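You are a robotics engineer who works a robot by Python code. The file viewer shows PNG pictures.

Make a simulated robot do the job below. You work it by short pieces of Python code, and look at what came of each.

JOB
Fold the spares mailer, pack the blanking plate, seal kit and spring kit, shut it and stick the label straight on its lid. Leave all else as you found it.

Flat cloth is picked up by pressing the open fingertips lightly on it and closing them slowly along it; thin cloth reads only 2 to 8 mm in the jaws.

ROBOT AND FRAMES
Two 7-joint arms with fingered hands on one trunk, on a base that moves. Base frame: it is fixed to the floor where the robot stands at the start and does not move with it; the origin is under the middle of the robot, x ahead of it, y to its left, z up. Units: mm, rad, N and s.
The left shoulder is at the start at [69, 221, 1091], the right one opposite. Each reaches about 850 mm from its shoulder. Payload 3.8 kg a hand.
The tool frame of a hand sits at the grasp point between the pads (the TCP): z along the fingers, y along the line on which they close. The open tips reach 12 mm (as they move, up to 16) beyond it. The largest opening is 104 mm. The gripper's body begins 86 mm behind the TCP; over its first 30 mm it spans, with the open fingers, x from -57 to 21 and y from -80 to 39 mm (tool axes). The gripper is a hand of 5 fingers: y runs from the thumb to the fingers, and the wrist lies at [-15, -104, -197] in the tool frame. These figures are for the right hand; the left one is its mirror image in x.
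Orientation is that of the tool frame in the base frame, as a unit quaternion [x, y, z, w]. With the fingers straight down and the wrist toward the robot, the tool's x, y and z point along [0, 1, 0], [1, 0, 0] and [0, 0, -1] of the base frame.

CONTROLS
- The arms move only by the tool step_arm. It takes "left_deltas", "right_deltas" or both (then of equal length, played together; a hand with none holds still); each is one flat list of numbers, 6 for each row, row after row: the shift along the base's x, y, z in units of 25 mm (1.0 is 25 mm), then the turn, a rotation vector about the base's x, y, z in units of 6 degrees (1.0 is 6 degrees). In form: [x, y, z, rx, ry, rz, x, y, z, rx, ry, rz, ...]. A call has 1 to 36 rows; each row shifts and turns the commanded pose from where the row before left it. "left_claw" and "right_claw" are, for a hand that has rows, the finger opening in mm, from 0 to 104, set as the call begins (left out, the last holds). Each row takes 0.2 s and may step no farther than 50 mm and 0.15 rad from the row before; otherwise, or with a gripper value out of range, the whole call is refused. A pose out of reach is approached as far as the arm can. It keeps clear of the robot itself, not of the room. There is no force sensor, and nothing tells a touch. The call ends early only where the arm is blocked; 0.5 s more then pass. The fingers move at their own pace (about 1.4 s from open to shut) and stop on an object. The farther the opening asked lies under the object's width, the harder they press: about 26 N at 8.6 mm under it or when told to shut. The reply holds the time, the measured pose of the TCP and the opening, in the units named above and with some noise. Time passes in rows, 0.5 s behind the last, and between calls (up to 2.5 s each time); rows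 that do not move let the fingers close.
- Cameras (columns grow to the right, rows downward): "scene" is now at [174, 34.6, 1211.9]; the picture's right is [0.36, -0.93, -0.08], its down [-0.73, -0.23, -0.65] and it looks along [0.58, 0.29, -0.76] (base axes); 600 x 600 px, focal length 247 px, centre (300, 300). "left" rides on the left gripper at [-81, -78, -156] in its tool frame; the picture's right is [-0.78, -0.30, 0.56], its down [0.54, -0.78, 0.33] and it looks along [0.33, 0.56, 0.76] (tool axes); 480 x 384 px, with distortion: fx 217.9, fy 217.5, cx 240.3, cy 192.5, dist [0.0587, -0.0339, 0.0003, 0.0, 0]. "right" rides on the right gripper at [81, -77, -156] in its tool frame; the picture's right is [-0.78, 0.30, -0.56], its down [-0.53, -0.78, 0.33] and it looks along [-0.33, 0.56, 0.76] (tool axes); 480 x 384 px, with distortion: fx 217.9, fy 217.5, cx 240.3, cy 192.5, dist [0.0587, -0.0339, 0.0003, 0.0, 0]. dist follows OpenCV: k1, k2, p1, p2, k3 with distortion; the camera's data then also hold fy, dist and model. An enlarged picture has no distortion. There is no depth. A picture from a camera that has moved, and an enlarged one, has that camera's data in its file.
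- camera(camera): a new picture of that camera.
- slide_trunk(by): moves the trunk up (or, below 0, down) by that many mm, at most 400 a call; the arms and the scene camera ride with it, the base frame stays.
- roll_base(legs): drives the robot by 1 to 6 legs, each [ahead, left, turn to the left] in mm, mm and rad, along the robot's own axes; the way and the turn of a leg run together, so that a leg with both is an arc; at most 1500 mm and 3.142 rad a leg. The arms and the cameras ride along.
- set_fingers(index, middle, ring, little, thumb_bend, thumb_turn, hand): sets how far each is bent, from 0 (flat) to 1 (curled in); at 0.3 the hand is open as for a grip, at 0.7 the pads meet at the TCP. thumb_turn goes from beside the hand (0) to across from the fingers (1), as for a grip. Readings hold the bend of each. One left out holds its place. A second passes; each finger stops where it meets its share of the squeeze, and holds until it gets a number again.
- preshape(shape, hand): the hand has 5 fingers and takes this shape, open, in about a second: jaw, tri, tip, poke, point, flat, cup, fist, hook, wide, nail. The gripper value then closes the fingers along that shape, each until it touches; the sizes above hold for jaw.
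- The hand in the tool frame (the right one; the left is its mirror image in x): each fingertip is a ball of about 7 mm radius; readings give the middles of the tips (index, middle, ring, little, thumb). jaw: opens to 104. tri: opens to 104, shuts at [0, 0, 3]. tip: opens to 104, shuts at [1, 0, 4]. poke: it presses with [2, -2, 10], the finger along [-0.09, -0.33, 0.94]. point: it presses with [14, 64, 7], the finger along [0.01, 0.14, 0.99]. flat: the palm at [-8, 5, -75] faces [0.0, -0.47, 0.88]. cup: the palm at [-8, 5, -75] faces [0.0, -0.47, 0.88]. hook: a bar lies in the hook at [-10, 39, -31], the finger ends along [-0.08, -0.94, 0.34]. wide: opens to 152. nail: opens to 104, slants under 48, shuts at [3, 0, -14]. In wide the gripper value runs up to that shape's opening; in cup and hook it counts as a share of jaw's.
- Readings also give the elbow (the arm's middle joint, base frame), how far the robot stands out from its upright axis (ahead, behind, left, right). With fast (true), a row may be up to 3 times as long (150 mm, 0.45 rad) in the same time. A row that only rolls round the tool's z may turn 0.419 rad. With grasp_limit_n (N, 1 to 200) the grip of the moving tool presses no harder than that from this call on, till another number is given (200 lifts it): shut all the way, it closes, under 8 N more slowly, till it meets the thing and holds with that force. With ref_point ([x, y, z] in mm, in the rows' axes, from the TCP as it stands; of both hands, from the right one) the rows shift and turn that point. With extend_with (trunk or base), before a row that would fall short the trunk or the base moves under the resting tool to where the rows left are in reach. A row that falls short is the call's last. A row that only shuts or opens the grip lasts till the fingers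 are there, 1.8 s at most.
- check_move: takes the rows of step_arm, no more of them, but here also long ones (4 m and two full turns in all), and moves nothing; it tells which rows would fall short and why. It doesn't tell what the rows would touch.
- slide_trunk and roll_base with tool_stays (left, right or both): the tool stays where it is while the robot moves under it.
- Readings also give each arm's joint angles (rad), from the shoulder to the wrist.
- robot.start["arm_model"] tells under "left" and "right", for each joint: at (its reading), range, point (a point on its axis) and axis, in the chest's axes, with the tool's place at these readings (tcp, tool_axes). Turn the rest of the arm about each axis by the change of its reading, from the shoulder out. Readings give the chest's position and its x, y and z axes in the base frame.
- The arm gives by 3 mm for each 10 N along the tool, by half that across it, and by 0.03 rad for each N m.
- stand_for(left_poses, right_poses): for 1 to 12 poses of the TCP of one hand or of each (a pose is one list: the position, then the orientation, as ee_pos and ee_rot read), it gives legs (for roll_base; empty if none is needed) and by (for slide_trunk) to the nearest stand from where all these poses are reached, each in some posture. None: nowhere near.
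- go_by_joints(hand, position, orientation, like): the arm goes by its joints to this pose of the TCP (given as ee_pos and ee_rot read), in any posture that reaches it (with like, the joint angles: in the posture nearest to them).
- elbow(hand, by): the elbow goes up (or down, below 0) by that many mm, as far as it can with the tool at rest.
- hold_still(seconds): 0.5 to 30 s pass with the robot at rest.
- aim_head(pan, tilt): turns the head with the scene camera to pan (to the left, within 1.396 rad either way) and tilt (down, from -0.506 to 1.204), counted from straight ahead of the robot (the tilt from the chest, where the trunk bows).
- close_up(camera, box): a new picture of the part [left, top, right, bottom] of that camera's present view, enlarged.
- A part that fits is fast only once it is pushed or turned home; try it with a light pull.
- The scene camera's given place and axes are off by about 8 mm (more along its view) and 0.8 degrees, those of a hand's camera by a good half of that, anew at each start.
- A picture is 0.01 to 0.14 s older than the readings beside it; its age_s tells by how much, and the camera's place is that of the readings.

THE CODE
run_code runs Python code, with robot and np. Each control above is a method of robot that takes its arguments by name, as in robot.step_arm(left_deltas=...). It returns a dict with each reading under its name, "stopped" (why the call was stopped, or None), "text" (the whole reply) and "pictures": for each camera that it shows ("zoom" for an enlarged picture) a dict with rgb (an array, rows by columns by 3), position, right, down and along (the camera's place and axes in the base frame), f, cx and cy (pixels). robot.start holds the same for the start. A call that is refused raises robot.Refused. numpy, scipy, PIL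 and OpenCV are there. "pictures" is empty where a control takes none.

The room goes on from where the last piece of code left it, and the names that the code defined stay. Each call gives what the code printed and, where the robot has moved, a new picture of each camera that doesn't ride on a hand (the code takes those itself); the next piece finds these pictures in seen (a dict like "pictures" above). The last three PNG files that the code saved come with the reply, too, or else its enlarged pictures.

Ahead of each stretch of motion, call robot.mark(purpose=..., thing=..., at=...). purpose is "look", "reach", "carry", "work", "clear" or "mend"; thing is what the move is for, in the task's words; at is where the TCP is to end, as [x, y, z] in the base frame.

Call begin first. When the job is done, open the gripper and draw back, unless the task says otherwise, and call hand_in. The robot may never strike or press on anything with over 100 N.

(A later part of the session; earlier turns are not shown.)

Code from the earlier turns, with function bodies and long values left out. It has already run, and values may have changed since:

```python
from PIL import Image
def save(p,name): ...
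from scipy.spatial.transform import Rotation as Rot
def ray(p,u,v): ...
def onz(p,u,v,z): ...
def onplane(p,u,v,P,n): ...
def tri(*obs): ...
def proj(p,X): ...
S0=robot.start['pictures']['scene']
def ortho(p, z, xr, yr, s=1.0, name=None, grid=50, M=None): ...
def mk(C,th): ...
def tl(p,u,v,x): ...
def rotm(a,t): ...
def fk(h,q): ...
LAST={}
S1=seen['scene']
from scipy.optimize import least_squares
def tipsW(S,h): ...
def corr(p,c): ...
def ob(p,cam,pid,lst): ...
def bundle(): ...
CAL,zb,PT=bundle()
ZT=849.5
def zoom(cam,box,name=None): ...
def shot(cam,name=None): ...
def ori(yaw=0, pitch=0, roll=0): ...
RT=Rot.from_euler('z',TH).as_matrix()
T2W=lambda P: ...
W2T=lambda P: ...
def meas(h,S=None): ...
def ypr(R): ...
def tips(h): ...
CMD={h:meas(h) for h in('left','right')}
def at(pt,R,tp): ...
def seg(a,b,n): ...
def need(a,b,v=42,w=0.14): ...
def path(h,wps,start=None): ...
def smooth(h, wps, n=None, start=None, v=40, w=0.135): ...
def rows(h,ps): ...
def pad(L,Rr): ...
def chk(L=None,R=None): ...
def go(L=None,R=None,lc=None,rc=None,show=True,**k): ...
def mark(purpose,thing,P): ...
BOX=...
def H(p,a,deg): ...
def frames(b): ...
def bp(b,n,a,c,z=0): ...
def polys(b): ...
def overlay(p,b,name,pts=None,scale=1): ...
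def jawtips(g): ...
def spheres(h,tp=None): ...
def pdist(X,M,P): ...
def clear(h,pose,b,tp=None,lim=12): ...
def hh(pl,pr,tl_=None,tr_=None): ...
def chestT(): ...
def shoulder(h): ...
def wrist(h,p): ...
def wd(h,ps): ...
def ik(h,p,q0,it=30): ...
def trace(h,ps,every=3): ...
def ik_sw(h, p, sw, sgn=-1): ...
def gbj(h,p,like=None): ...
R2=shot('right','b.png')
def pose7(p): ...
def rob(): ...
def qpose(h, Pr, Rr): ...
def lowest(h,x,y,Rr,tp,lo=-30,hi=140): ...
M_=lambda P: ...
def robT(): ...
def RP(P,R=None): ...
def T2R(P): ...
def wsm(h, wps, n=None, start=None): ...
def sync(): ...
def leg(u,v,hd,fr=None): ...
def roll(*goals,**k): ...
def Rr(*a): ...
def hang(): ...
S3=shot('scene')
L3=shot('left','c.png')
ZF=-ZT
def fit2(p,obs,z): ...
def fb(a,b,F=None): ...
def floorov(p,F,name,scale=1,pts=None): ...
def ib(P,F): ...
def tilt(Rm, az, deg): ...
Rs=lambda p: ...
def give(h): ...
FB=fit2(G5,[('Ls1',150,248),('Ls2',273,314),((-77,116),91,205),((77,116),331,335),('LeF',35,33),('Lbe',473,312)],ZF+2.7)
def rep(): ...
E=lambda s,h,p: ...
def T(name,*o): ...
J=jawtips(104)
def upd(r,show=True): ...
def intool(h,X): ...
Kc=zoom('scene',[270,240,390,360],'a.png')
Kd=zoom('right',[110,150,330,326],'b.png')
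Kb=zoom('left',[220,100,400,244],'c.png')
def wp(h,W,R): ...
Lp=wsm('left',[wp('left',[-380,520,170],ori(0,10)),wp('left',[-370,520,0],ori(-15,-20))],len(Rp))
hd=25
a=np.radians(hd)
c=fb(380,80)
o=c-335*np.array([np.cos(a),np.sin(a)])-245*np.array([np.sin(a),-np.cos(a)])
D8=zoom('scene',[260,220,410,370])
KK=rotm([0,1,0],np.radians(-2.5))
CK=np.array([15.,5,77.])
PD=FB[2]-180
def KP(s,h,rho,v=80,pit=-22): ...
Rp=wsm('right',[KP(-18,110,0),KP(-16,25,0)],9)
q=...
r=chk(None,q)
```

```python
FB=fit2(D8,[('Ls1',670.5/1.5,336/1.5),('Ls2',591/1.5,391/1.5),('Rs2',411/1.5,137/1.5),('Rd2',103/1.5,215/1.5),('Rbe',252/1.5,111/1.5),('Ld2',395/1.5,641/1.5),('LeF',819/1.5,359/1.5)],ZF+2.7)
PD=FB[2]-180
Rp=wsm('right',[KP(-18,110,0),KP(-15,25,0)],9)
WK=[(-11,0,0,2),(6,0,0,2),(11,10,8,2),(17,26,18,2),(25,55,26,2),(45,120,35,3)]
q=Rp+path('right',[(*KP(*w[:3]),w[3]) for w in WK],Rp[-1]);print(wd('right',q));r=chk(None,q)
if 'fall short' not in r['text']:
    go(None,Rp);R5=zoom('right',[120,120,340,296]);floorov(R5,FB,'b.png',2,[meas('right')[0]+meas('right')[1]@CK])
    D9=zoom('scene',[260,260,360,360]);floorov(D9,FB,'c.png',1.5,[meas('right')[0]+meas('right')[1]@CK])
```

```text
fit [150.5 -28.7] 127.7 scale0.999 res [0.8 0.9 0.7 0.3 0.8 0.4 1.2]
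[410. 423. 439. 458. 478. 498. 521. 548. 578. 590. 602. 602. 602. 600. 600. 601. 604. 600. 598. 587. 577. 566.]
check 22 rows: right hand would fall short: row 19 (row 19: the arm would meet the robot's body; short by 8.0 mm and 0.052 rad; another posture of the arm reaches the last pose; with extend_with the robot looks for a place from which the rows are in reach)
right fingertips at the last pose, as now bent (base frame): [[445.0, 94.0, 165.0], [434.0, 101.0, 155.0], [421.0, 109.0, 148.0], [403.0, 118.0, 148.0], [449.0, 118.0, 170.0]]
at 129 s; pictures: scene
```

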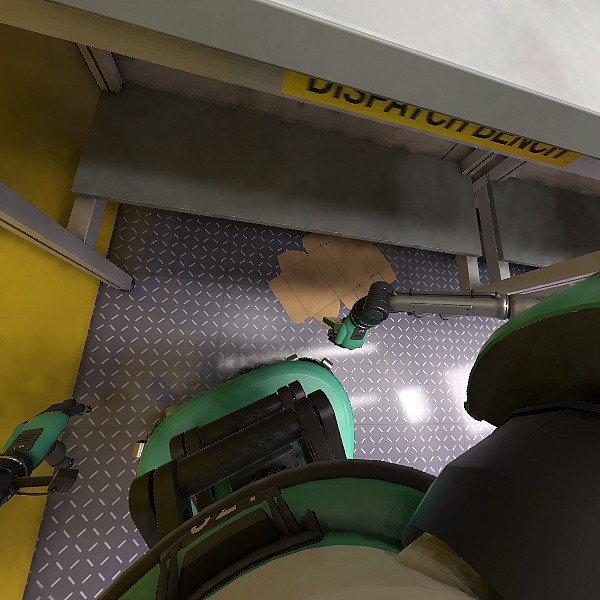

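```python
o,a=robT();sh=45*np.array([-np.sin(a),np.cos(a),0])
WK=[(-11,0,0,2),(6,0,0,2),(11,10,8,2),(17,26,19,2),(25,55,26,2),(45,120,34,3)]
def plan():
    Rp=wsm('right',[KP(-18,110,0),KP(-15,25,0)],9);return Rp,Rp+path('right',[(*KP(*w[:3]),w[3]) for w in WK],Rp[-1])
Rp,q=plan();qq=[(p[0]-sh*min(1,(i+1)/9),p[1]) for i,p in enumerate(q)];print(wd('right',qq));r=chk(None,qq)
if 'fall short' not in r['text']:
    roll((*(o+sh)[:2],np.degrees(a)));Rp,q=plan();r=chk(None,q)
    go(None,Rp);R5=zoom('right',[120,120,340,296]);floorov(R5,FB,'b.png',2,[meas('right')[0]+meas('right')[1]@CK])
    D9=zoom('scene',[270,260,370,360]);floorov(D9,FB,'c.png',1.5,[meas('right')[0]+meas('right')[1]@CK])
```

```text
[411. 424. 440. 458. 478. 498. 520. 548. 578. 590. 602. 603. 604. 601. 599. 599. 602. 597. 592. 579. 567. 555.]
check 22 rows: every row is in reach
right fingertips at the last pose, as now bent (base frame): [[477.0, 61.0, 166.0], [466.0, 68.0, 156.0], [453.0, 77.0, 150.0], [435.0, 86.0, 150.0], [481.0, 85.0, 171.0]]
t 130.1 stopped None
  left [-479.1  750.4 -579.7] [  9.6 -19.6  -0.2] err [0. 0. 0.] grip 80.1 elbow [-718.  792. -104.] q [-31 104 -30 191  25 -49  60]
  right [-202.8  157.4 -573. ] [-175.2  -21.9    0. ] err [0. 0. 0.] grip 10.2 elbow [-236.  -37. -104.] q [  29  122  -90  192   87  -90 -207]
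robot [-567.5  346.1] 24.8 [370.0, 379.0, 547.0, 561.0]
check 22 rows: every row is in reach
right fingertips at the last pose, as now bent (base frame): [[446.0, 92.0, 167.0], [435.0, 100.0, 157.0], [422.0, 108.0, 151.0], [404.0, 117.0, 151.0], [450.0, 117.0, 172.0]]
t 132.5 stopped None
  left [-479.3  750.2 -579.7] [  9.6 -19.6  -0.2] err [-0.2 -0.2  0. ] grip 80.1 elbow [-718.  792. -104.] q [-31 104 -30 191  25 -49  60]
  right [-176.4  222.9 -752.9] [-142.2  -22.1    2.3] err [ 0.7 -2.5 -1. ] grip 10.6 elbow [-254.  119. -246.] q [  62   52 -113   96   66  -84 -273]
at 132 s; pictures: scene, b.png, c.png
```

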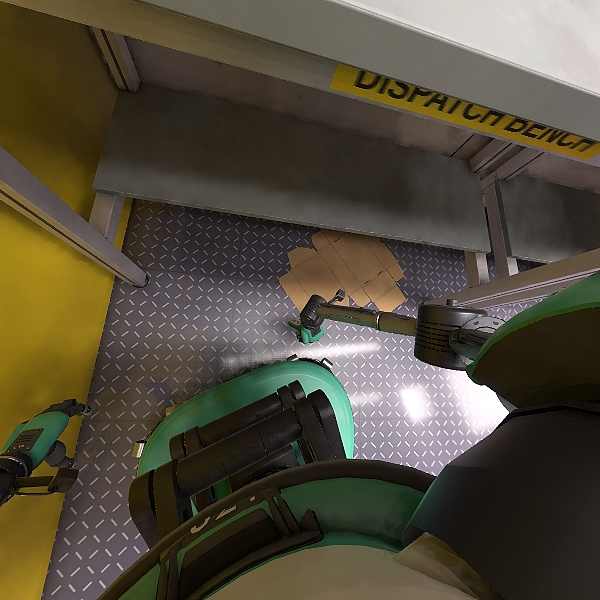

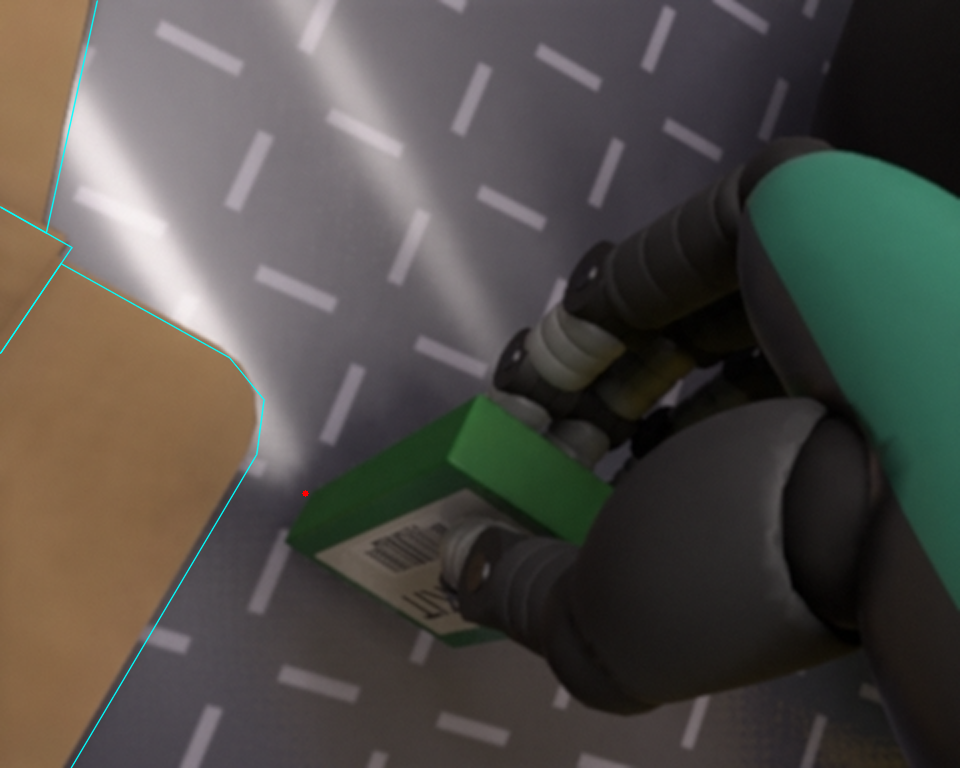

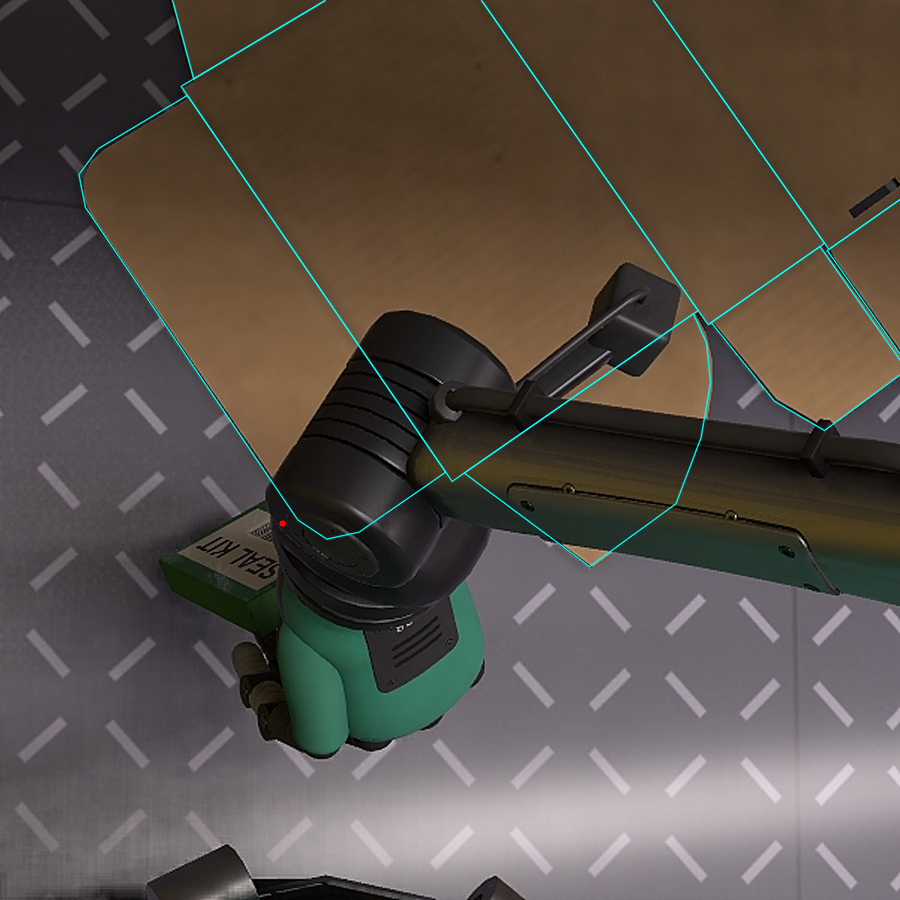

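```python
ck=lambda: meas('right')[0]+meas('right')[1]@CK
go(None,path('right',[(*KP(-11,4,0,76),2),(*KP(-8,-0.5,0,76),2),(*KP(6,-0.5,0,76),3)]));print(ib(ck(),FB),ck()[2]-ZF,LAST['right_fingertips'])
R5=zoom('right',[120,120,340,296]);floorov(R5,FB,'b.png',2,[ck()])
```

```text
t 134.2 stopped None
  left [-479.4  750.3 -579.9] [  9.6 -19.6  -0.2] err [-0.3 -0.1 -0.2] grip 80.1 elbow [-718.  792. -104.] q [-31 104 -30 191  25 -49  60]
  right [-162.3  209.5 -775.9] [-142.2  -22.2    2.2] err [-1.1 -1.7  1.5] grip 10.7 elbow [-251.  150. -256.] q [  68   40 -111   68   76  -74 -291]
[361.8  77.6] 0.9992930211343491 [[6.4, 13.2, 3.3], [-12.6, 10.7, 4.1], [-27.0, 11.0, 0.6], [-42.9, 8.9, -12.2], [-1.2, -12.6, 2.9]]
at 134 s; pictures: scene, b.png
```

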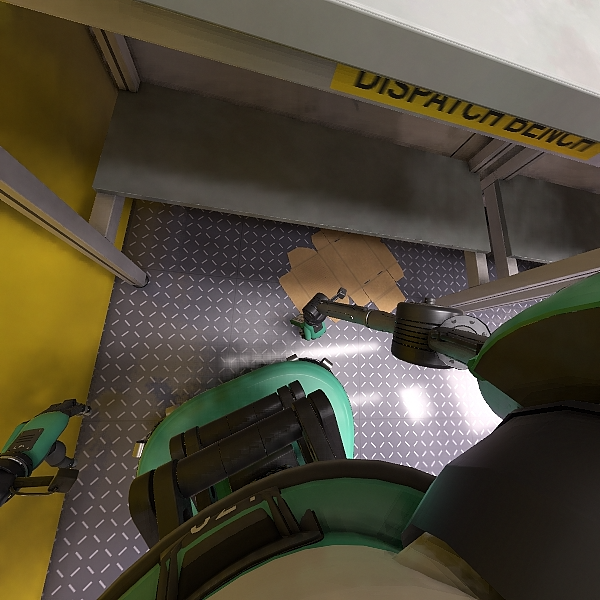

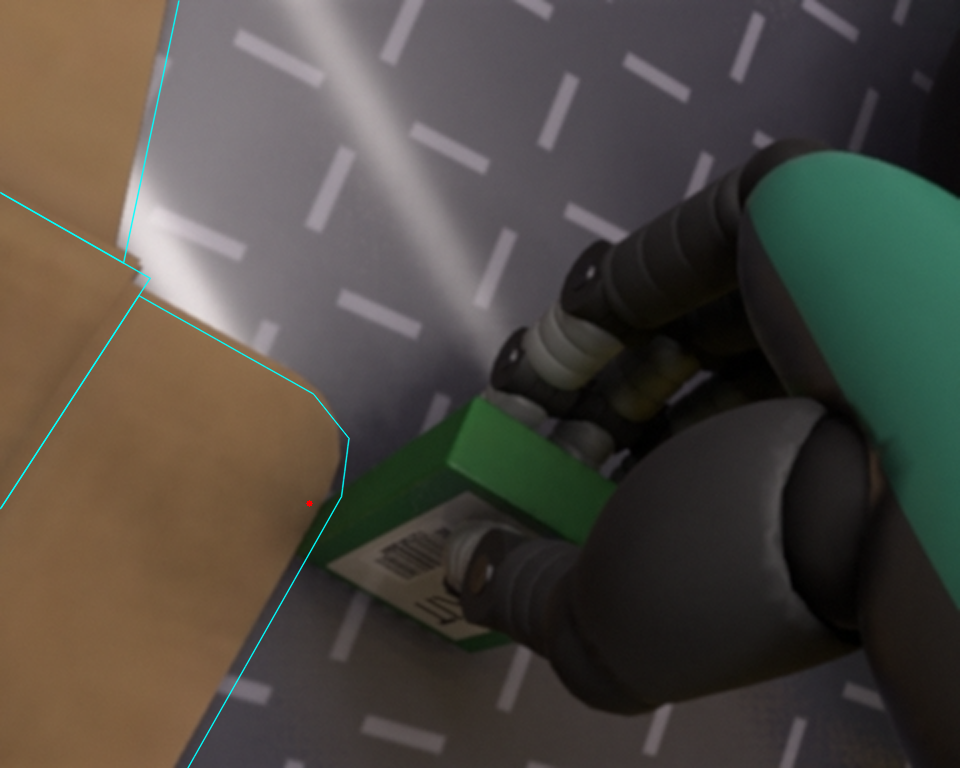

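```python
q=path('right',[(*KP(10,0,2,76),1),(*KP(15,8,8,76),2),(*KP(21,25,20,76),3)]);chk(None,q)
go(None,q);print(ib(ck(),FB),ck()[2]-ZF,LAST['right_fingertips'])
R5=zoom('right',[120,120,340,296]);floorov(R5,FB,'b.png',2,[ck()]);D9=zoom('scene',[265,225,415,375]);floorov(D9,FB,'c.png',1.5,[ck()])
```

```text
check 6 rows: every row is in reach
right fingertips at the last pose, as now bent (base frame): [[439.0, 101.0, 83.0], [426.0, 112.0, 76.0], [412.0, 119.0, 73.0], [395.0, 128.0, 78.0], [443.0, 126.0, 89.0]]
t 135.9 stopped None
  left [-479.2  750.3 -579.8] [  9.6 -19.6  -0.2] err [-0.  -0.1 -0.1] grip 80.1 elbow [-718.  792. -104.] q [-31 104 -30 191  25 -49  60]
  right [-165.6  215.9 -762. ] [-134.5  -20.6   23.7] err [ 0.9 -2.2  0.6] grip 10.6 elbow [-268.  182. -262.] q [  69   28 -124   66   30  -95 -235]
[344.9  76.7] 25.406669172496322 [[6.4, 13.2, 3.3], [-12.6, 10.7, 4.1], [-27.0, 11.0, 0.6], [-42.9, 8.9, -12.2], [-1.2, -12.6, 2.9]]
at 136 s; pictures: scene, b.png, c.png
```

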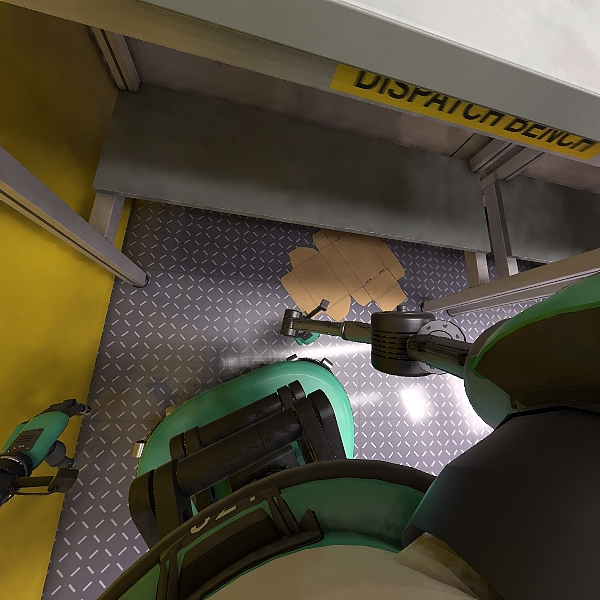

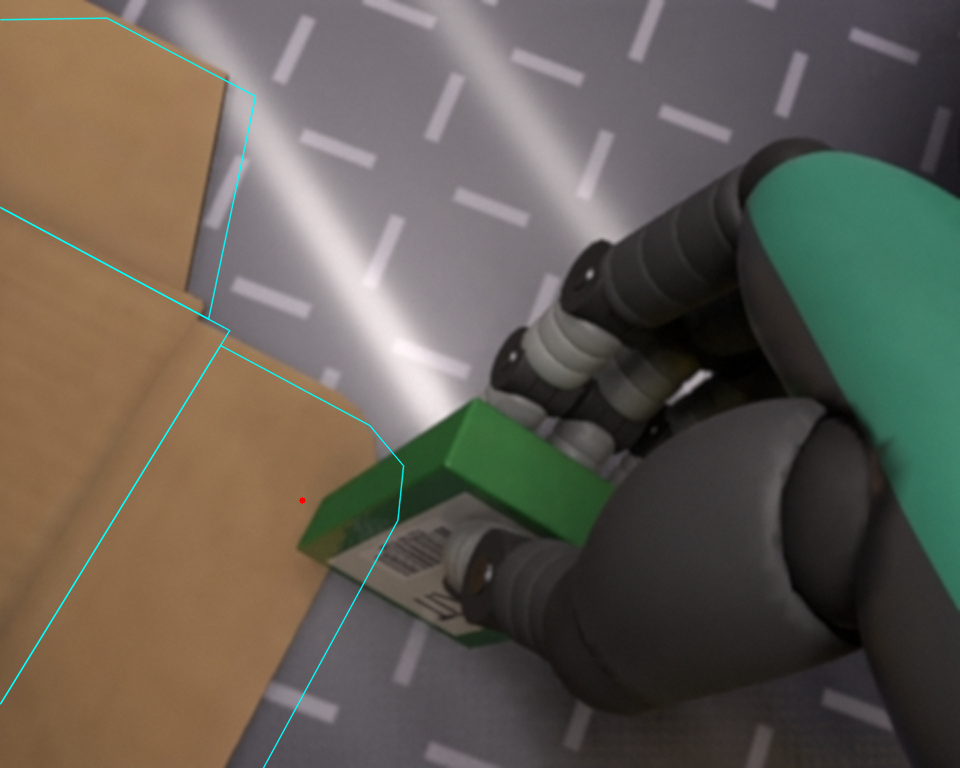

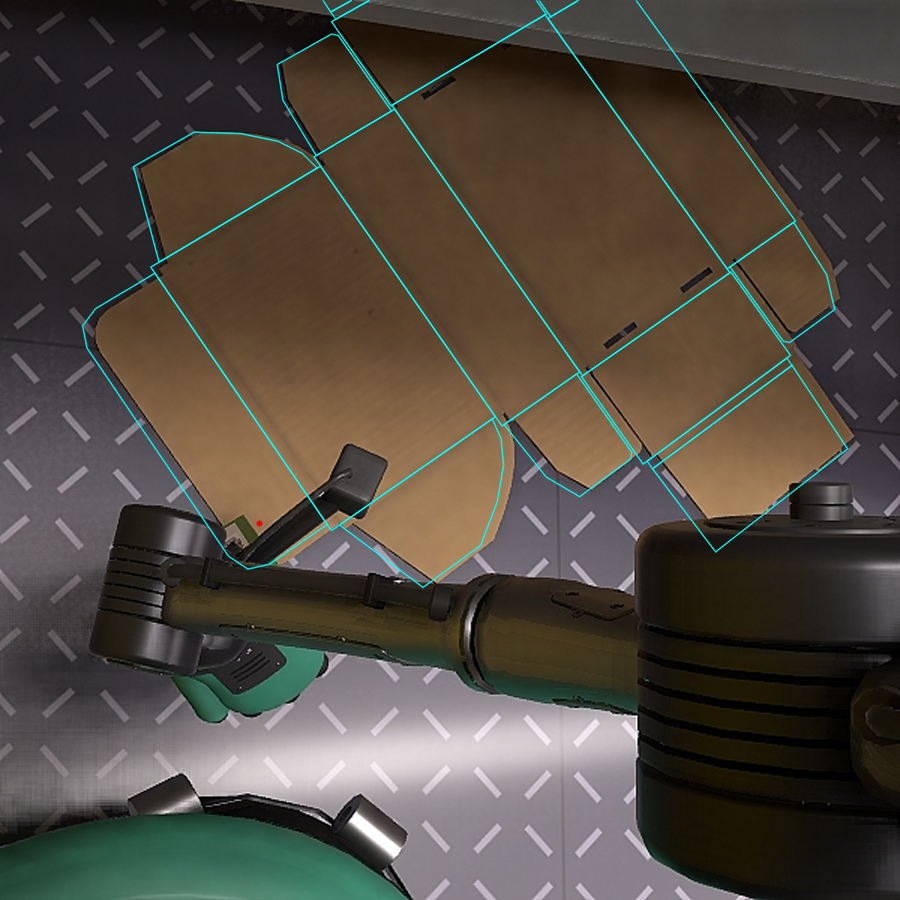

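```python
FB=fit2(D9,[('Ls1',696/1.5,280/1.5),('Ls2',620/1.5,335/1.5),('Rs2',439/1.5,87/1.5),('Rd2',139/1.5,168/1.5),('Ld2',433/1.5,582/1.5),('LeF',839/1.5,299/1.5),('Lf',854/1.5,439/1.5)],ZF+2.7)
print('far corners',fb(-70,-274),fb(70,-274),fb(-145,-162),fb(-133,-186))
R6=shot('right','a.png');L6=shot('left','b.png')
ortho(L6,ZF,(-300,800),(-300,1000),0.7,'c.png',grid=100,M=T2W);
```

```text
fit [155.6 -31.9] 128.5 scale0.999 res [0.5 0.8 0.8 1.  1.  0.4 0.6]
far corners [413.6  84. ] [326.3 193.5] [372.7 -44.4] [384.  -20.1]
at 136 s; pictures: a.png, b.png, c.png
```

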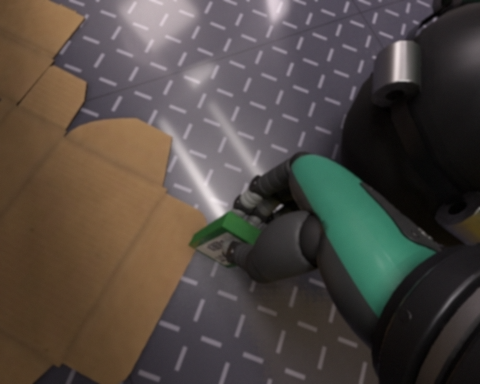

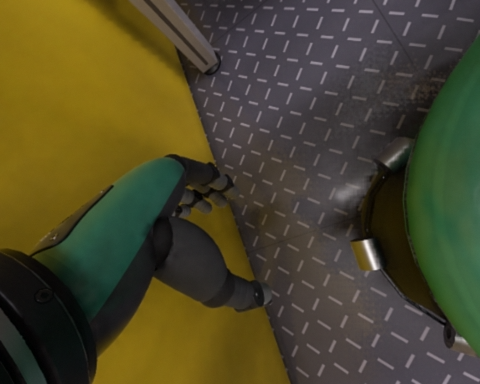

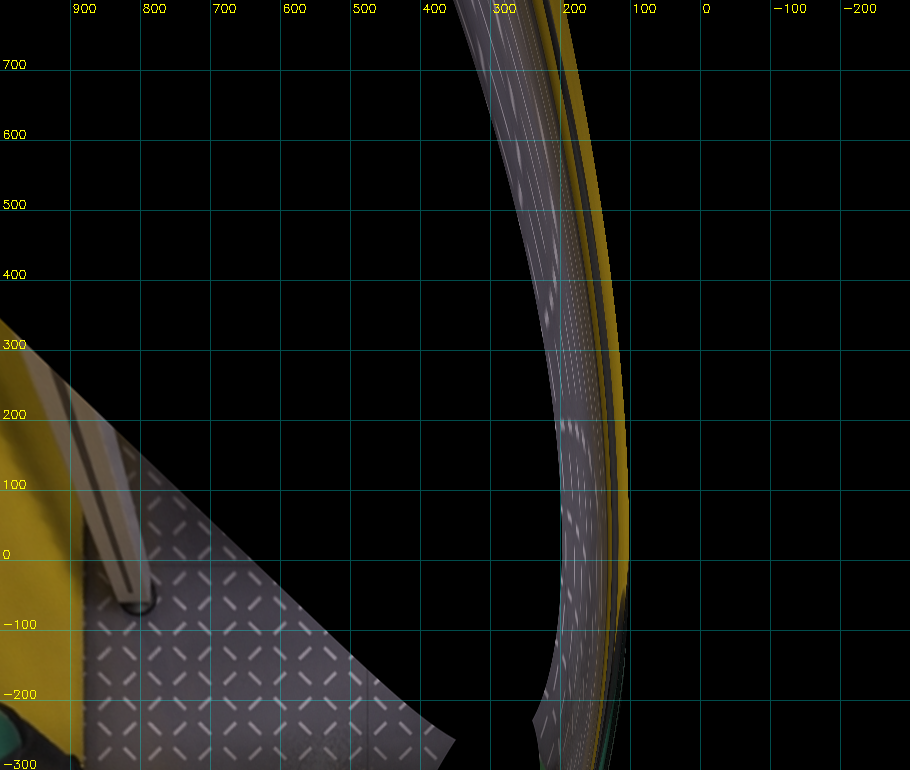

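```python
def camrel(h,p):
    P,R=meas(h);return (W2T(p['position'])-P)@R,R.T@RT.T@np.array([p['right'],p['down'],p['along']]).T
CR={'right':camrel('right',R6),'left':camrel('left',L6)}
def vcam(h,pose,like):
    q=dict(like);q['position']=T2W(pose[0]+pose[1]@CR[h][0]);A=RT@pose[1]@CR[h][1];q['right'],q['down'],q['along']=A.T;return q
c=vcam('right',(np.array([-11.7,-140.8,-688.4]),ori(-142.3,-67.9,0.8)),R6)
for uv in[(0,545),(190,640),(380,735),(196,540),(305,583)]: print(uv,W2T(onz(c,uv[0]/2,uv[1]/2,0)))
c=vcam('right',(np.array([-15.,-140.,-716]),ori(-142.6,-67.8,0)),R6)
for uv in[(0,590),(200,678),(380,750)]: print(uv,W2T(onz(c,uv[0]/2,uv[1]/2,0)))
print(W2T(onz(S1,300,191,ZT)),W2T(onz(S1,300,189,ZT)))
```

```text
(0, 545) [ 685.4   56.9 -849.5]
(190, 640) [ 592.6  329.1 -849.5]
(380, 735) [ 451.2  778.5 -849.5]
(196, 540) [ 407.7   89.6 -849.5]
(305, 583) [ 321.4  201.3 -849.5]
(0, 590) [ 705.9  116.7 -849.5]
(200, 678) [ 594.3  401.7 -849.5]
(380, 750) [ 429.6  774.8 -849.5]
[469.7  -9.1   0. ] [482.4  -9.    0. ]
at 136 s; pictures: none, as the robot has not moved
```

```python
cS0=corr(S0,CAL['scene']);cS1=corr(S1,CAL['scene'])
def seam(p,rows_,c0,c1):
    g=np.asarray(p['rgb']).astype(float).mean(2);out=[]
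    for r_,cc in zip(rows_,np.linspace(c0,c1,len(rows_))):
        lo=int(cc)-6;seg_=g[r_,lo:lo+13];w=np.clip(np.median(seg_)-seg_-5,0,None);out.append((lo+.5+(w*np.arange(13)).sum()/w.sum(),r_+.5))
    return out
L_=[]
for p,pts in[(cS0,seam(S0,[110,130,150],492,476)),(cS1,seam(S1,[60,120,180],412,383)),(S3,seam(S3,[20,90,160],409,375))]:
    for u,v in pts:
        o,d=ray(p,u,v);o=W2T(o)[:2];d=(d@RT)[:2];d/=np.linalg.norm(d);L_.append((o,d))
A=sum(np.eye(2)-np.outer(d,d) for o,d in L_);b=sum((np.eye(2)-np.outer(d,d))@o for o,d in L_);X=np.linalg.solve(A,b);print(X,[round(float(d[0]*(X-o)[1]-d[1]*(X-o)[0]),1) for o,d in L_])
save(L3,'a.png');save(R2,'b.png')
Image.open('a.png').resize((960,768)).save('a.png');Image.open('b.png').resize((960,768)).save('b.png')
```

```text
[ 475.4 -273.7] [-0.2, 0.1, -0.2, 0.8, 0.5, 0.5, 0.4, -0.5, -1.3]
at 136 s; pictures: a.png, b.png
```

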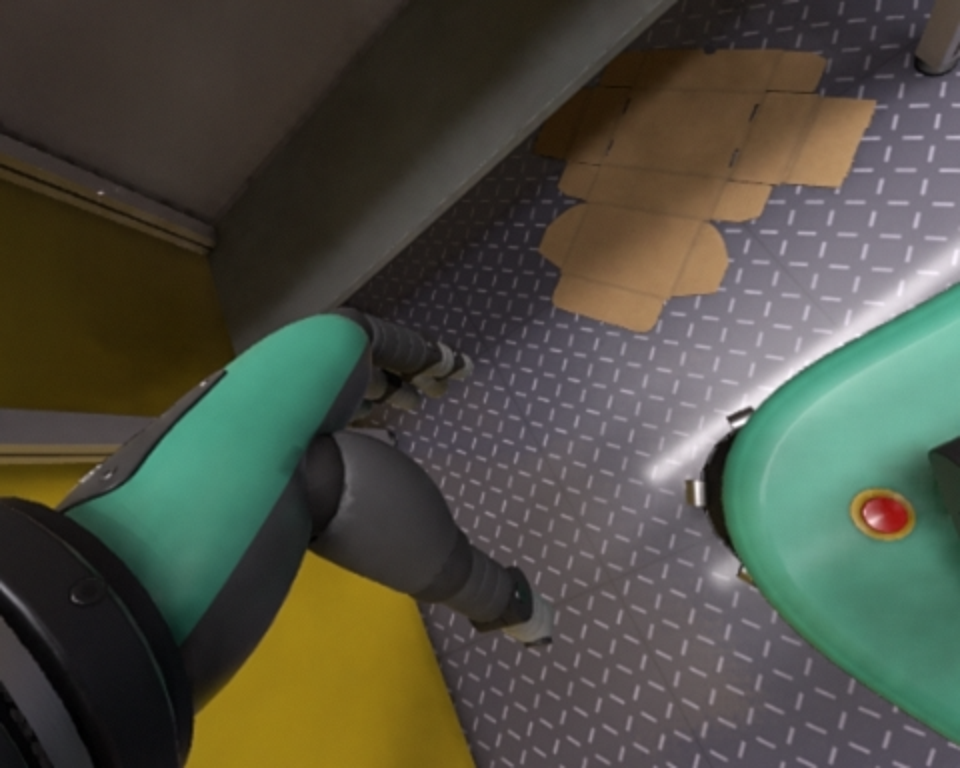

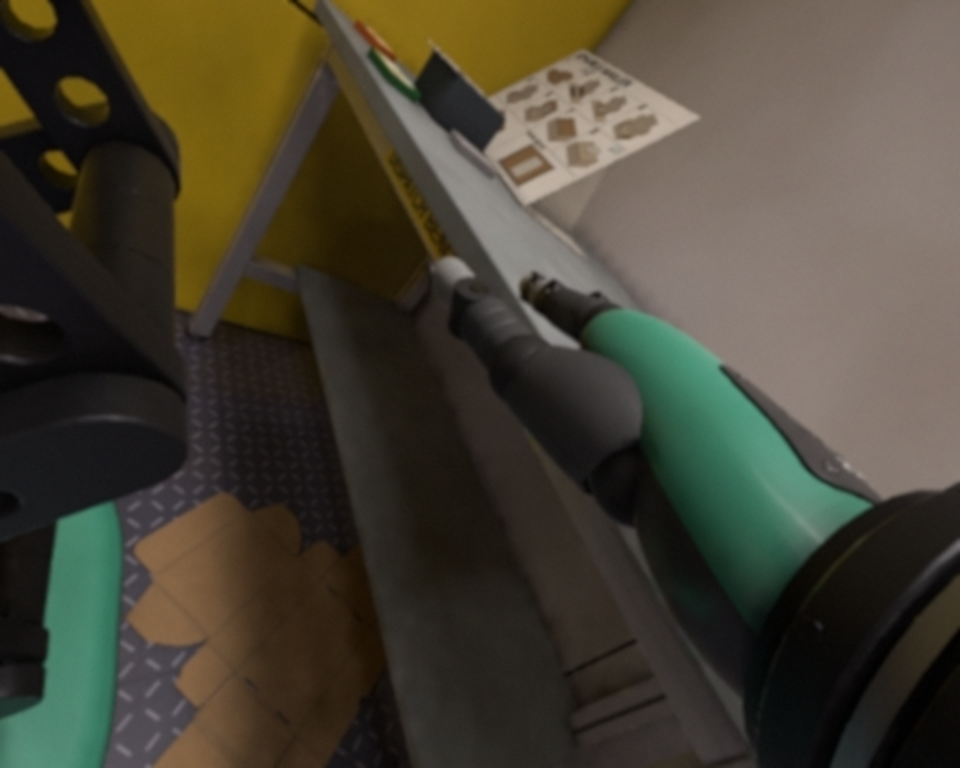

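```python
KK=rotm([0,1,0],np.radians(-4.5));CK=np.array([12.,5,77.5])+KK@np.array([-52,0,0]);print(CK)
PD=FB[2]-90;FB0=FB
def KP(s,h,rho,u=61,pit=-22):
    Rk_=tilt(ori(PD+90,pit),PD,rho);return at([*fb(u,274-s,FB0),ZF+h],Rk_@KK.T,CK)
o,a=robT();G=np.array([-423,85,10.])
def virt(p):
    # the same pose relative to the robot, as seen from the present stance
    M=Rot.from_euler('z',a-np.radians(G[2])).as_matrix();return (o+M@(p[0]-[G[0],G[1],o[2]]),M@p[1])
Rp=wsm('right',[(CMD['right'][0]+[-5,0,40],CMD['right'][1]),virt(KP(-15,60,0))],12)
q=Rp+[virt(KP(*w)) for w in[(-15,30,0),(-10,0,0),(20,0,0),(50,0,0),(80,0,0),(84,10,4),(88,30,10),(95,60,15),(120,110,25)]];print(wd('right',q));r=chk(None,q)
if 'fall short' not in r['text']:
    mark('mend','side flap of the fallen blank',KP(80,0,0)[0])
    go(None,Rp);roll((-500,180,15),tuple(G))
    go(None,path('right',[(*KP(-14,20,0),3)]))
    R5=shot('right');floorov(R5,FB,'b.png',2,[ck()])
```

```text
[-39.8   5.   73.4]
[569. 563. 557. 553. 548. 544. 541. 538. 536. 535. 535. 536. 565. 595. 599. 604. 611. 599. 578. 552. 517.]
check 21 rows: right hand would fall short: row 7, 8, 9 (row 7: the arm would meet the robot's body; short by 4.0 mm and 0.07 rad; another posture of the arm reaches the last pose; with extend_with the robot looks for a place from which the rows are in reach)
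right fingertips at the last pose, as now bent (base frame): [[406.0, 151.0, 153.0], [413.0, 166.0, 159.0], [415.0, 179.0, 168.0], [417.0, 190.0, 185.0], [429.0, 146.0, 164.0]]
at 136 s; pictures: scene
```

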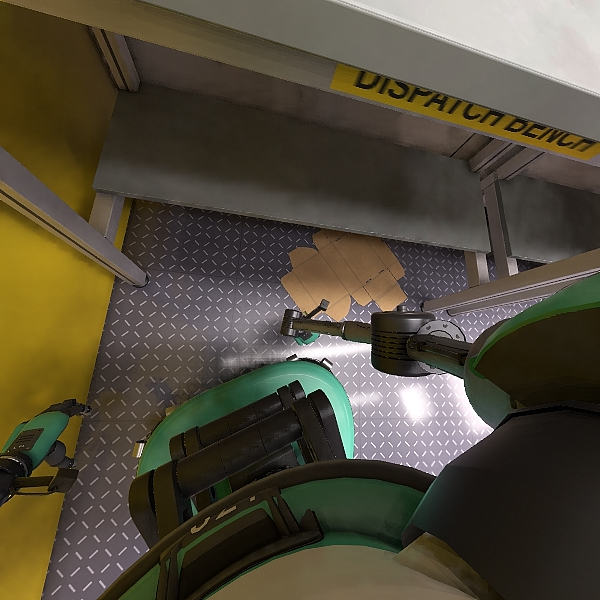

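```python
Rp=wsm('right',[at(RP([350,-310,110]),Rr(185,-22),CK),at(RP([305,-320,110]),Rr(135,-22),CK),virt(KP(-15,70,0))],12)
q=Rp+[virt(KP(*w)) for w in[(-15,30,0),(-10,0,0),(20,0,0),(50,0,0),(80,0,0),(84,10,4),(88,30,10),(95,60,15),(120,110,25)]];print(wd('right',q));r=chk(None,q)
if 'fall short' not in r['text']:
    mark('mend','side flap of the fallen blank',KP(80,0,0)[0])
    go(None,Rp);roll((-500,180,15),tuple(G))
    go(None,path('right',[(*KP(-14,20,0),3)]))
    R5=shot('right');floorov(R5,FB,'b.png',2,[ck()])
```

```text
[583. 562. 545. 533. 526. 523. 523. 521. 519. 516. 513. 509. 506. 503. 504. 514. 527. 565. 595. 599. 604. 611. 599. 578. 552. 517.]
check 26 rows: every row is in reach
right fingertips at the last pose, as now bent (base frame): [[405.0, 151.0, 153.0], [412.0, 166.0, 159.0], [415.0, 179.0, 168.0], [417.0, 190.0, 185.0], [429.0, 146.0, 164.0]]
t 139.8 stopped None
  left [-479.2  750.1 -579.7] [  9.6 -19.6  -0.2] err [-0.1 -0.3  0. ] grip 80.1 elbow [-718.  792. -104.] q [-31 104 -30 191  25 -49  60]
  right [-239.4  171.3 -706.2] [143.4 -22.1   4.6] err [-0.3 -1.   0.7] grip 10.2 elbow [-295.   32. -209.] q [  30   74  -84  133   87  -71 -169]
t 142.4 stopped None
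  left [-234.6  452.5 -579.8] [ -5.  -19.7  -0.2] err [0. 0. 0.] grip 80.1 elbow [-456.  554. -102.] q [-31 104 -30 191  25 -49  60]
  right [-149.5 -167.4 -706.2] [128.9 -22.    4.4] err [0. 0. 0.] grip 10.2 elbow [-240. -289. -206.] q [  30   74  -84  133   87  -71 -170]
robot [-424.3   83.2] 10.4 [370.0, 349.0, 546.0, 478.0]
t 143.6 stopped None
  left [-235.8  454.9 -579.5] [ -5.  -19.7  -0.2] err [-1.3  2.4  0.3] grip 80.1 elbow [-457.  554. -107.] q [-31 104 -30 191  25 -49  60]
  right [-149.8 -166.5 -757.2] [128.5 -22.1   4.6] err [-0.7 -0.4 -0.3] grip 10.2 elbow [-229. -245. -240.] q [  40   56  -87   99   97  -62 -190]
at 144 s; pictures: scene, b.png
```

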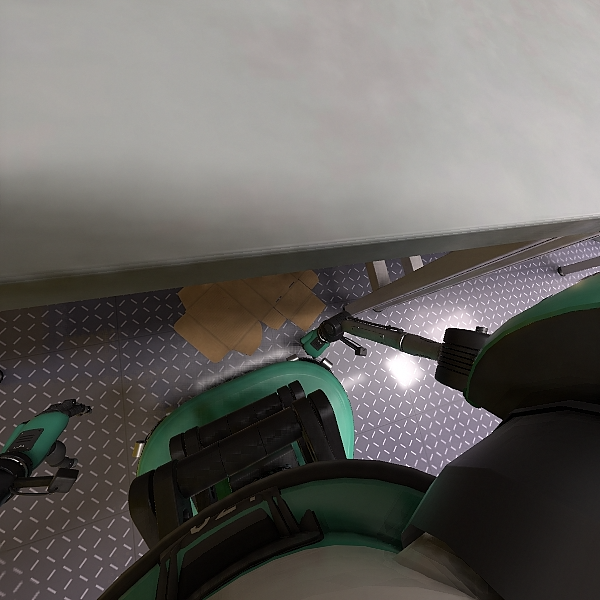

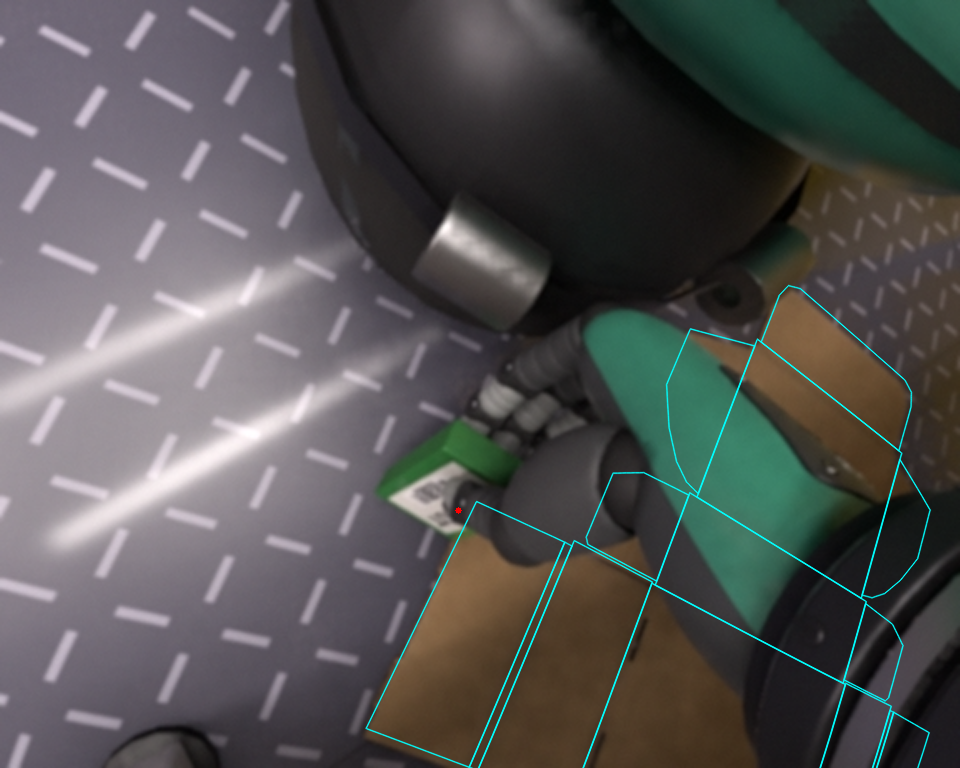

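```python
go(None,path('right',[(*KP(-11,4,0,60),2),(*KP(-7,0.3,0,60),2),(*KP(55,0.3,0,60),9)]));print(ib(ck(),FB0),ck()[2]-ZF,LAST['right_fingertips'])
Fp=(*(np.array(FB0[:2])+55*np.array([np.cos(np.radians(PD)),np.sin(np.radians(PD))])),FB0[2])
R5=shot('right');floorov(R5,Fp,'b.png',2,[ck()]);D9=zoom('scene',[170,240,350,380]);floorov(D9,Fp,'c.png',1.5,[ck()])
```

```text
t 146.7 stopped None
  left [-235.8  454.9 -579.5] [ -5.  -19.7  -0.2] err [-1.3  2.4  0.3] grip 80.1 elbow [-457.  554. -107.] q [-31 104 -30 191  25 -49  60]
  right [ -94.9 -122.4 -777.8] [128.5 -22.2   4.6] err [-0.3  1.4 -1.2] grip 10.3 elbow [-188. -178. -260.] q [  60   36  -87   67  101  -65 -201]
[ 60.9 218.5] -0.8877900656134443 [[5.5, 12.4, 3.8], [-11.5, 12.0, 4.4], [-28.0, 10.9, -0.3], [-42.9, 8.9, -12.2], [0.0, -13.1, 3.6]]
at 147 s; pictures: scene, b.png, c.png
```

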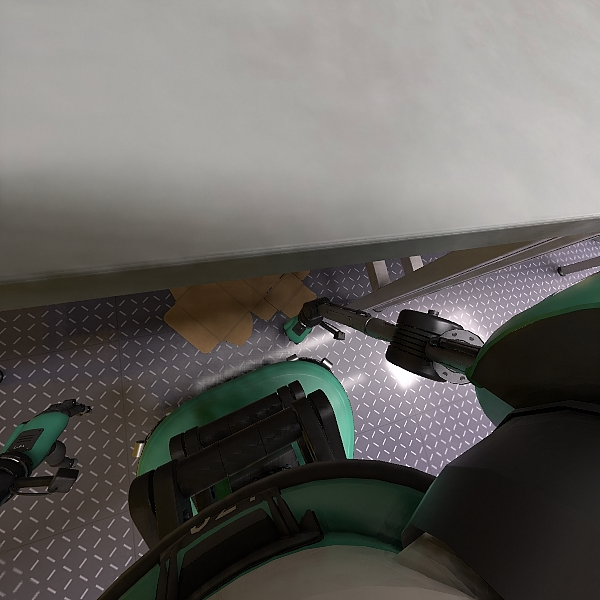

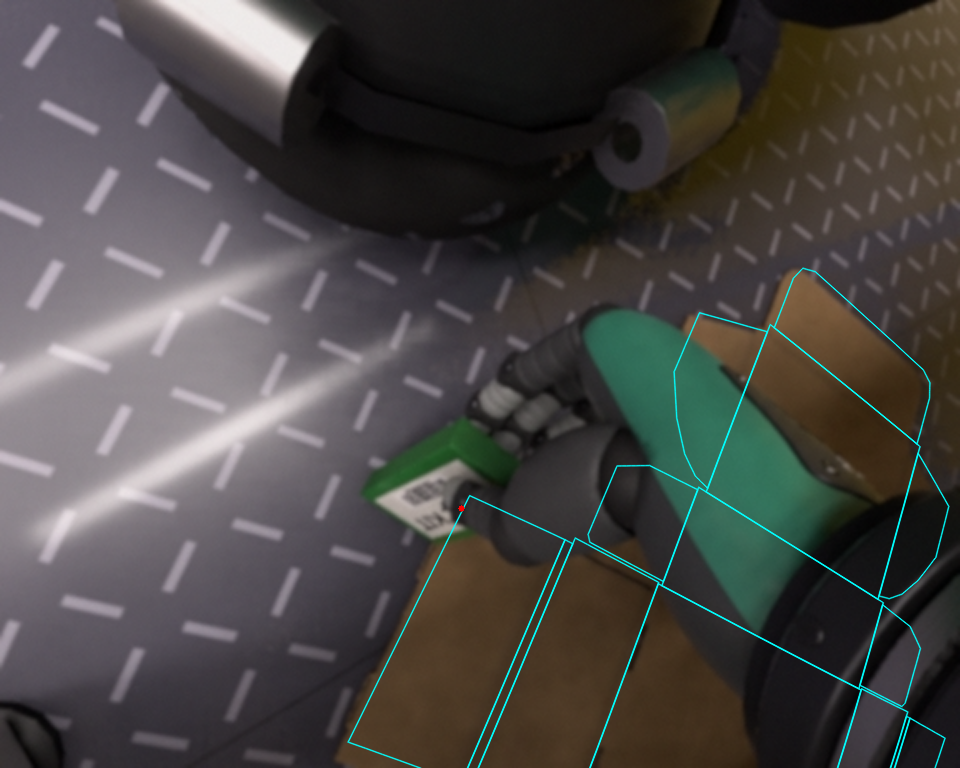

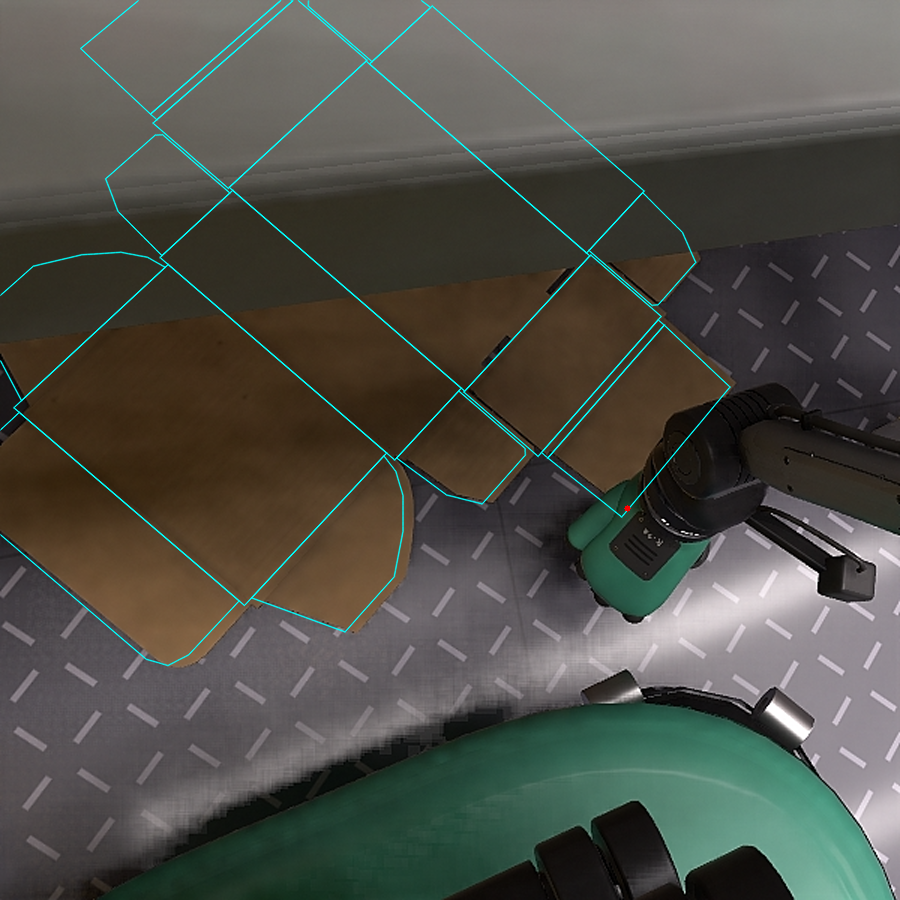

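```python
Kd=zoom('right',[165,195,275,283],'a.png')
FB=fit2(D9,[('Ls1',560/1.5,281/1.5),('Ls2',496/1.5,351/1.5),('Ld2',355/1.5,633/1.5),('Lbe',494/1.5,503/1.5),('Lf',734/1.5,383/1.5),('Ld1',403/1.5,578/1.5)],ZF+2.7);print(fb(-70,-274),ib(ck(),FB))
```

```text
fit [197.6  -1. ] 129.3 scale0.998 res [1.  0.9 0.7 2.4 1.8 1. ]
[454.  118.3] [ 66.5 269.8]
at 147 s; pictures: a.png
```

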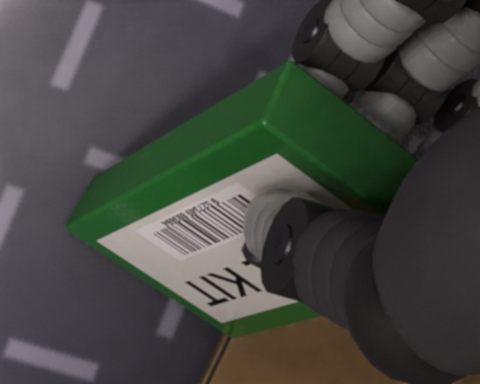

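```python
def kitfit(p,obs,h='right'):
    P,R=meas(h)
    def res(x):
        K=Rot.from_rotvec(x[3:6]).as_matrix();out=[]
        for (a,b,c),u,v in obs:
            X=x[:3]+K@np.array([a*26,b*x[6]/2,c*45.7]);out+=list(proj(p,T2W(P+R@X))[0]-[u,v])
        c0=x[:3]+K@np.array([0,0,-29.]);return np.r_[out,(c0[1]+.5)*2,(c0[2]-2.5)*.5,x[6]-15]
    s=least_squares(res,[-8,0,32,0,0,0,15]);print('kit',s.x[:3],np.degrees(s.x[3:6]),'T',s.x[6].round(1),s.fun.round(1));return s.x[:3],Rot.from_rotvec(s.x[3:6]).as_matrix(),s.x[6]
kc,KK,kT=kitfit(Kd,[((1,-1,1),67,227),((1,-1,-1),264,123),((-1,-1,1),229,336),((1,1,1),96,175),((1,1,-1),289,63)])
P,R=meas('right')
for s in[(-1,1,1),(-1,-1,1),(1,1,1)]:
    X=P+R@(kc+KK@(np.array(s)*[26,kT/2,45.7]));print(s,ib(X,FB),X[2]-ZF)
```

```text
kit [-8.1 -4.2 33.9] [4.7 0.5 6.4] T 15.3 [ 0.8  0.5 -1.9  0.1 -2.1 -3.   1.1  3.   2.4 -1.4 -2.7  1.3  0.3]
(-1, 1, 1) [ 56.5 276.1] -3.5831777192840946
(-1, -1, 1) [ 43.1 277.9] 3.4174013611830105
(1, 1, 1) [ 64.3 327.5] -1.7454850709037828
at 147 s; pictures: none, as the robot has not moved
```

```python
KK=Rot.from_rotvec(np.radians([4.7,0.5,3])).as_matrix();CK=kc+KK@np.array([-26,7.6,45.7]);FB0=FB;PD=FB[2]-90
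print(ib(ck(),FB),ck()[2]-ZF,ypr(meas('right')[1]@KK))
KPk=lambda s,h,rho,u=58: KP(s,h,rho,u,-25)
q=path('right',[(*KPk(1,-2,0),2),(*KPk(30,-2,0),6)]);print(wd('right',q),ypr(q[-1][1]));r=chk(None,q)
go(None,q);print(ib(ck(),FB0),ck()[2]-ZF,LAST['right_fingertips'])
Fp=(*(np.array(FB0[:2])+30*np.array([np.cos(np.radians(PD)),np.sin(np.radians(PD))])),FB0[2])
Kd=zoom('right',[165,195,275,283],'a.png');D9=zoom('scene',[160,240,340,380]);floorov(D9,Fp,'c.png',1.5,[ck()])
```

```text
[ 57.9 276.3] -4.192854007806659 [125.5 -27.2   3.9]
[604. 603. 604. 605. 606. 607. 608. 609.] [132.5 -20.3   0.7]
check 8 rows: every row is in reach
right fingertips at the last pose, as now bent (base frame): [[620.0, -165.0, 65.0], [629.0, -150.0, 65.0], [636.0, -135.0, 69.0], [642.0, -121.0, 81.0], [643.0, -171.0, 75.0]]
t 149.3 stopped None
  left [-235.9  454.9 -579.5] [ -5.  -19.7  -0.2] err [-1.4  2.5  0.3] grip 80.1 elbow [-457.  554. -107.] q [-31 104 -30 191  25 -49  60]
  right [ -73.  -111.2 -775.5] [132.4 -20.    0.9] err [-0.7 -0.2  0.9] grip 10.1 elbow [-173. -170. -259.] q [  65   33  -85   61  110  -66 -223]
[ 58.6 244.9] -1.2942185507035902 [[5.5, 12.4, 3.8], [-11.5, 12.0, 4.4], [-28.0, 10.9, -0.3], [-42.9, 8.9, -12.2], [-0.6, -14.3, 2.6]]
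at 149 s; pictures: scene, a.png, c.png
```

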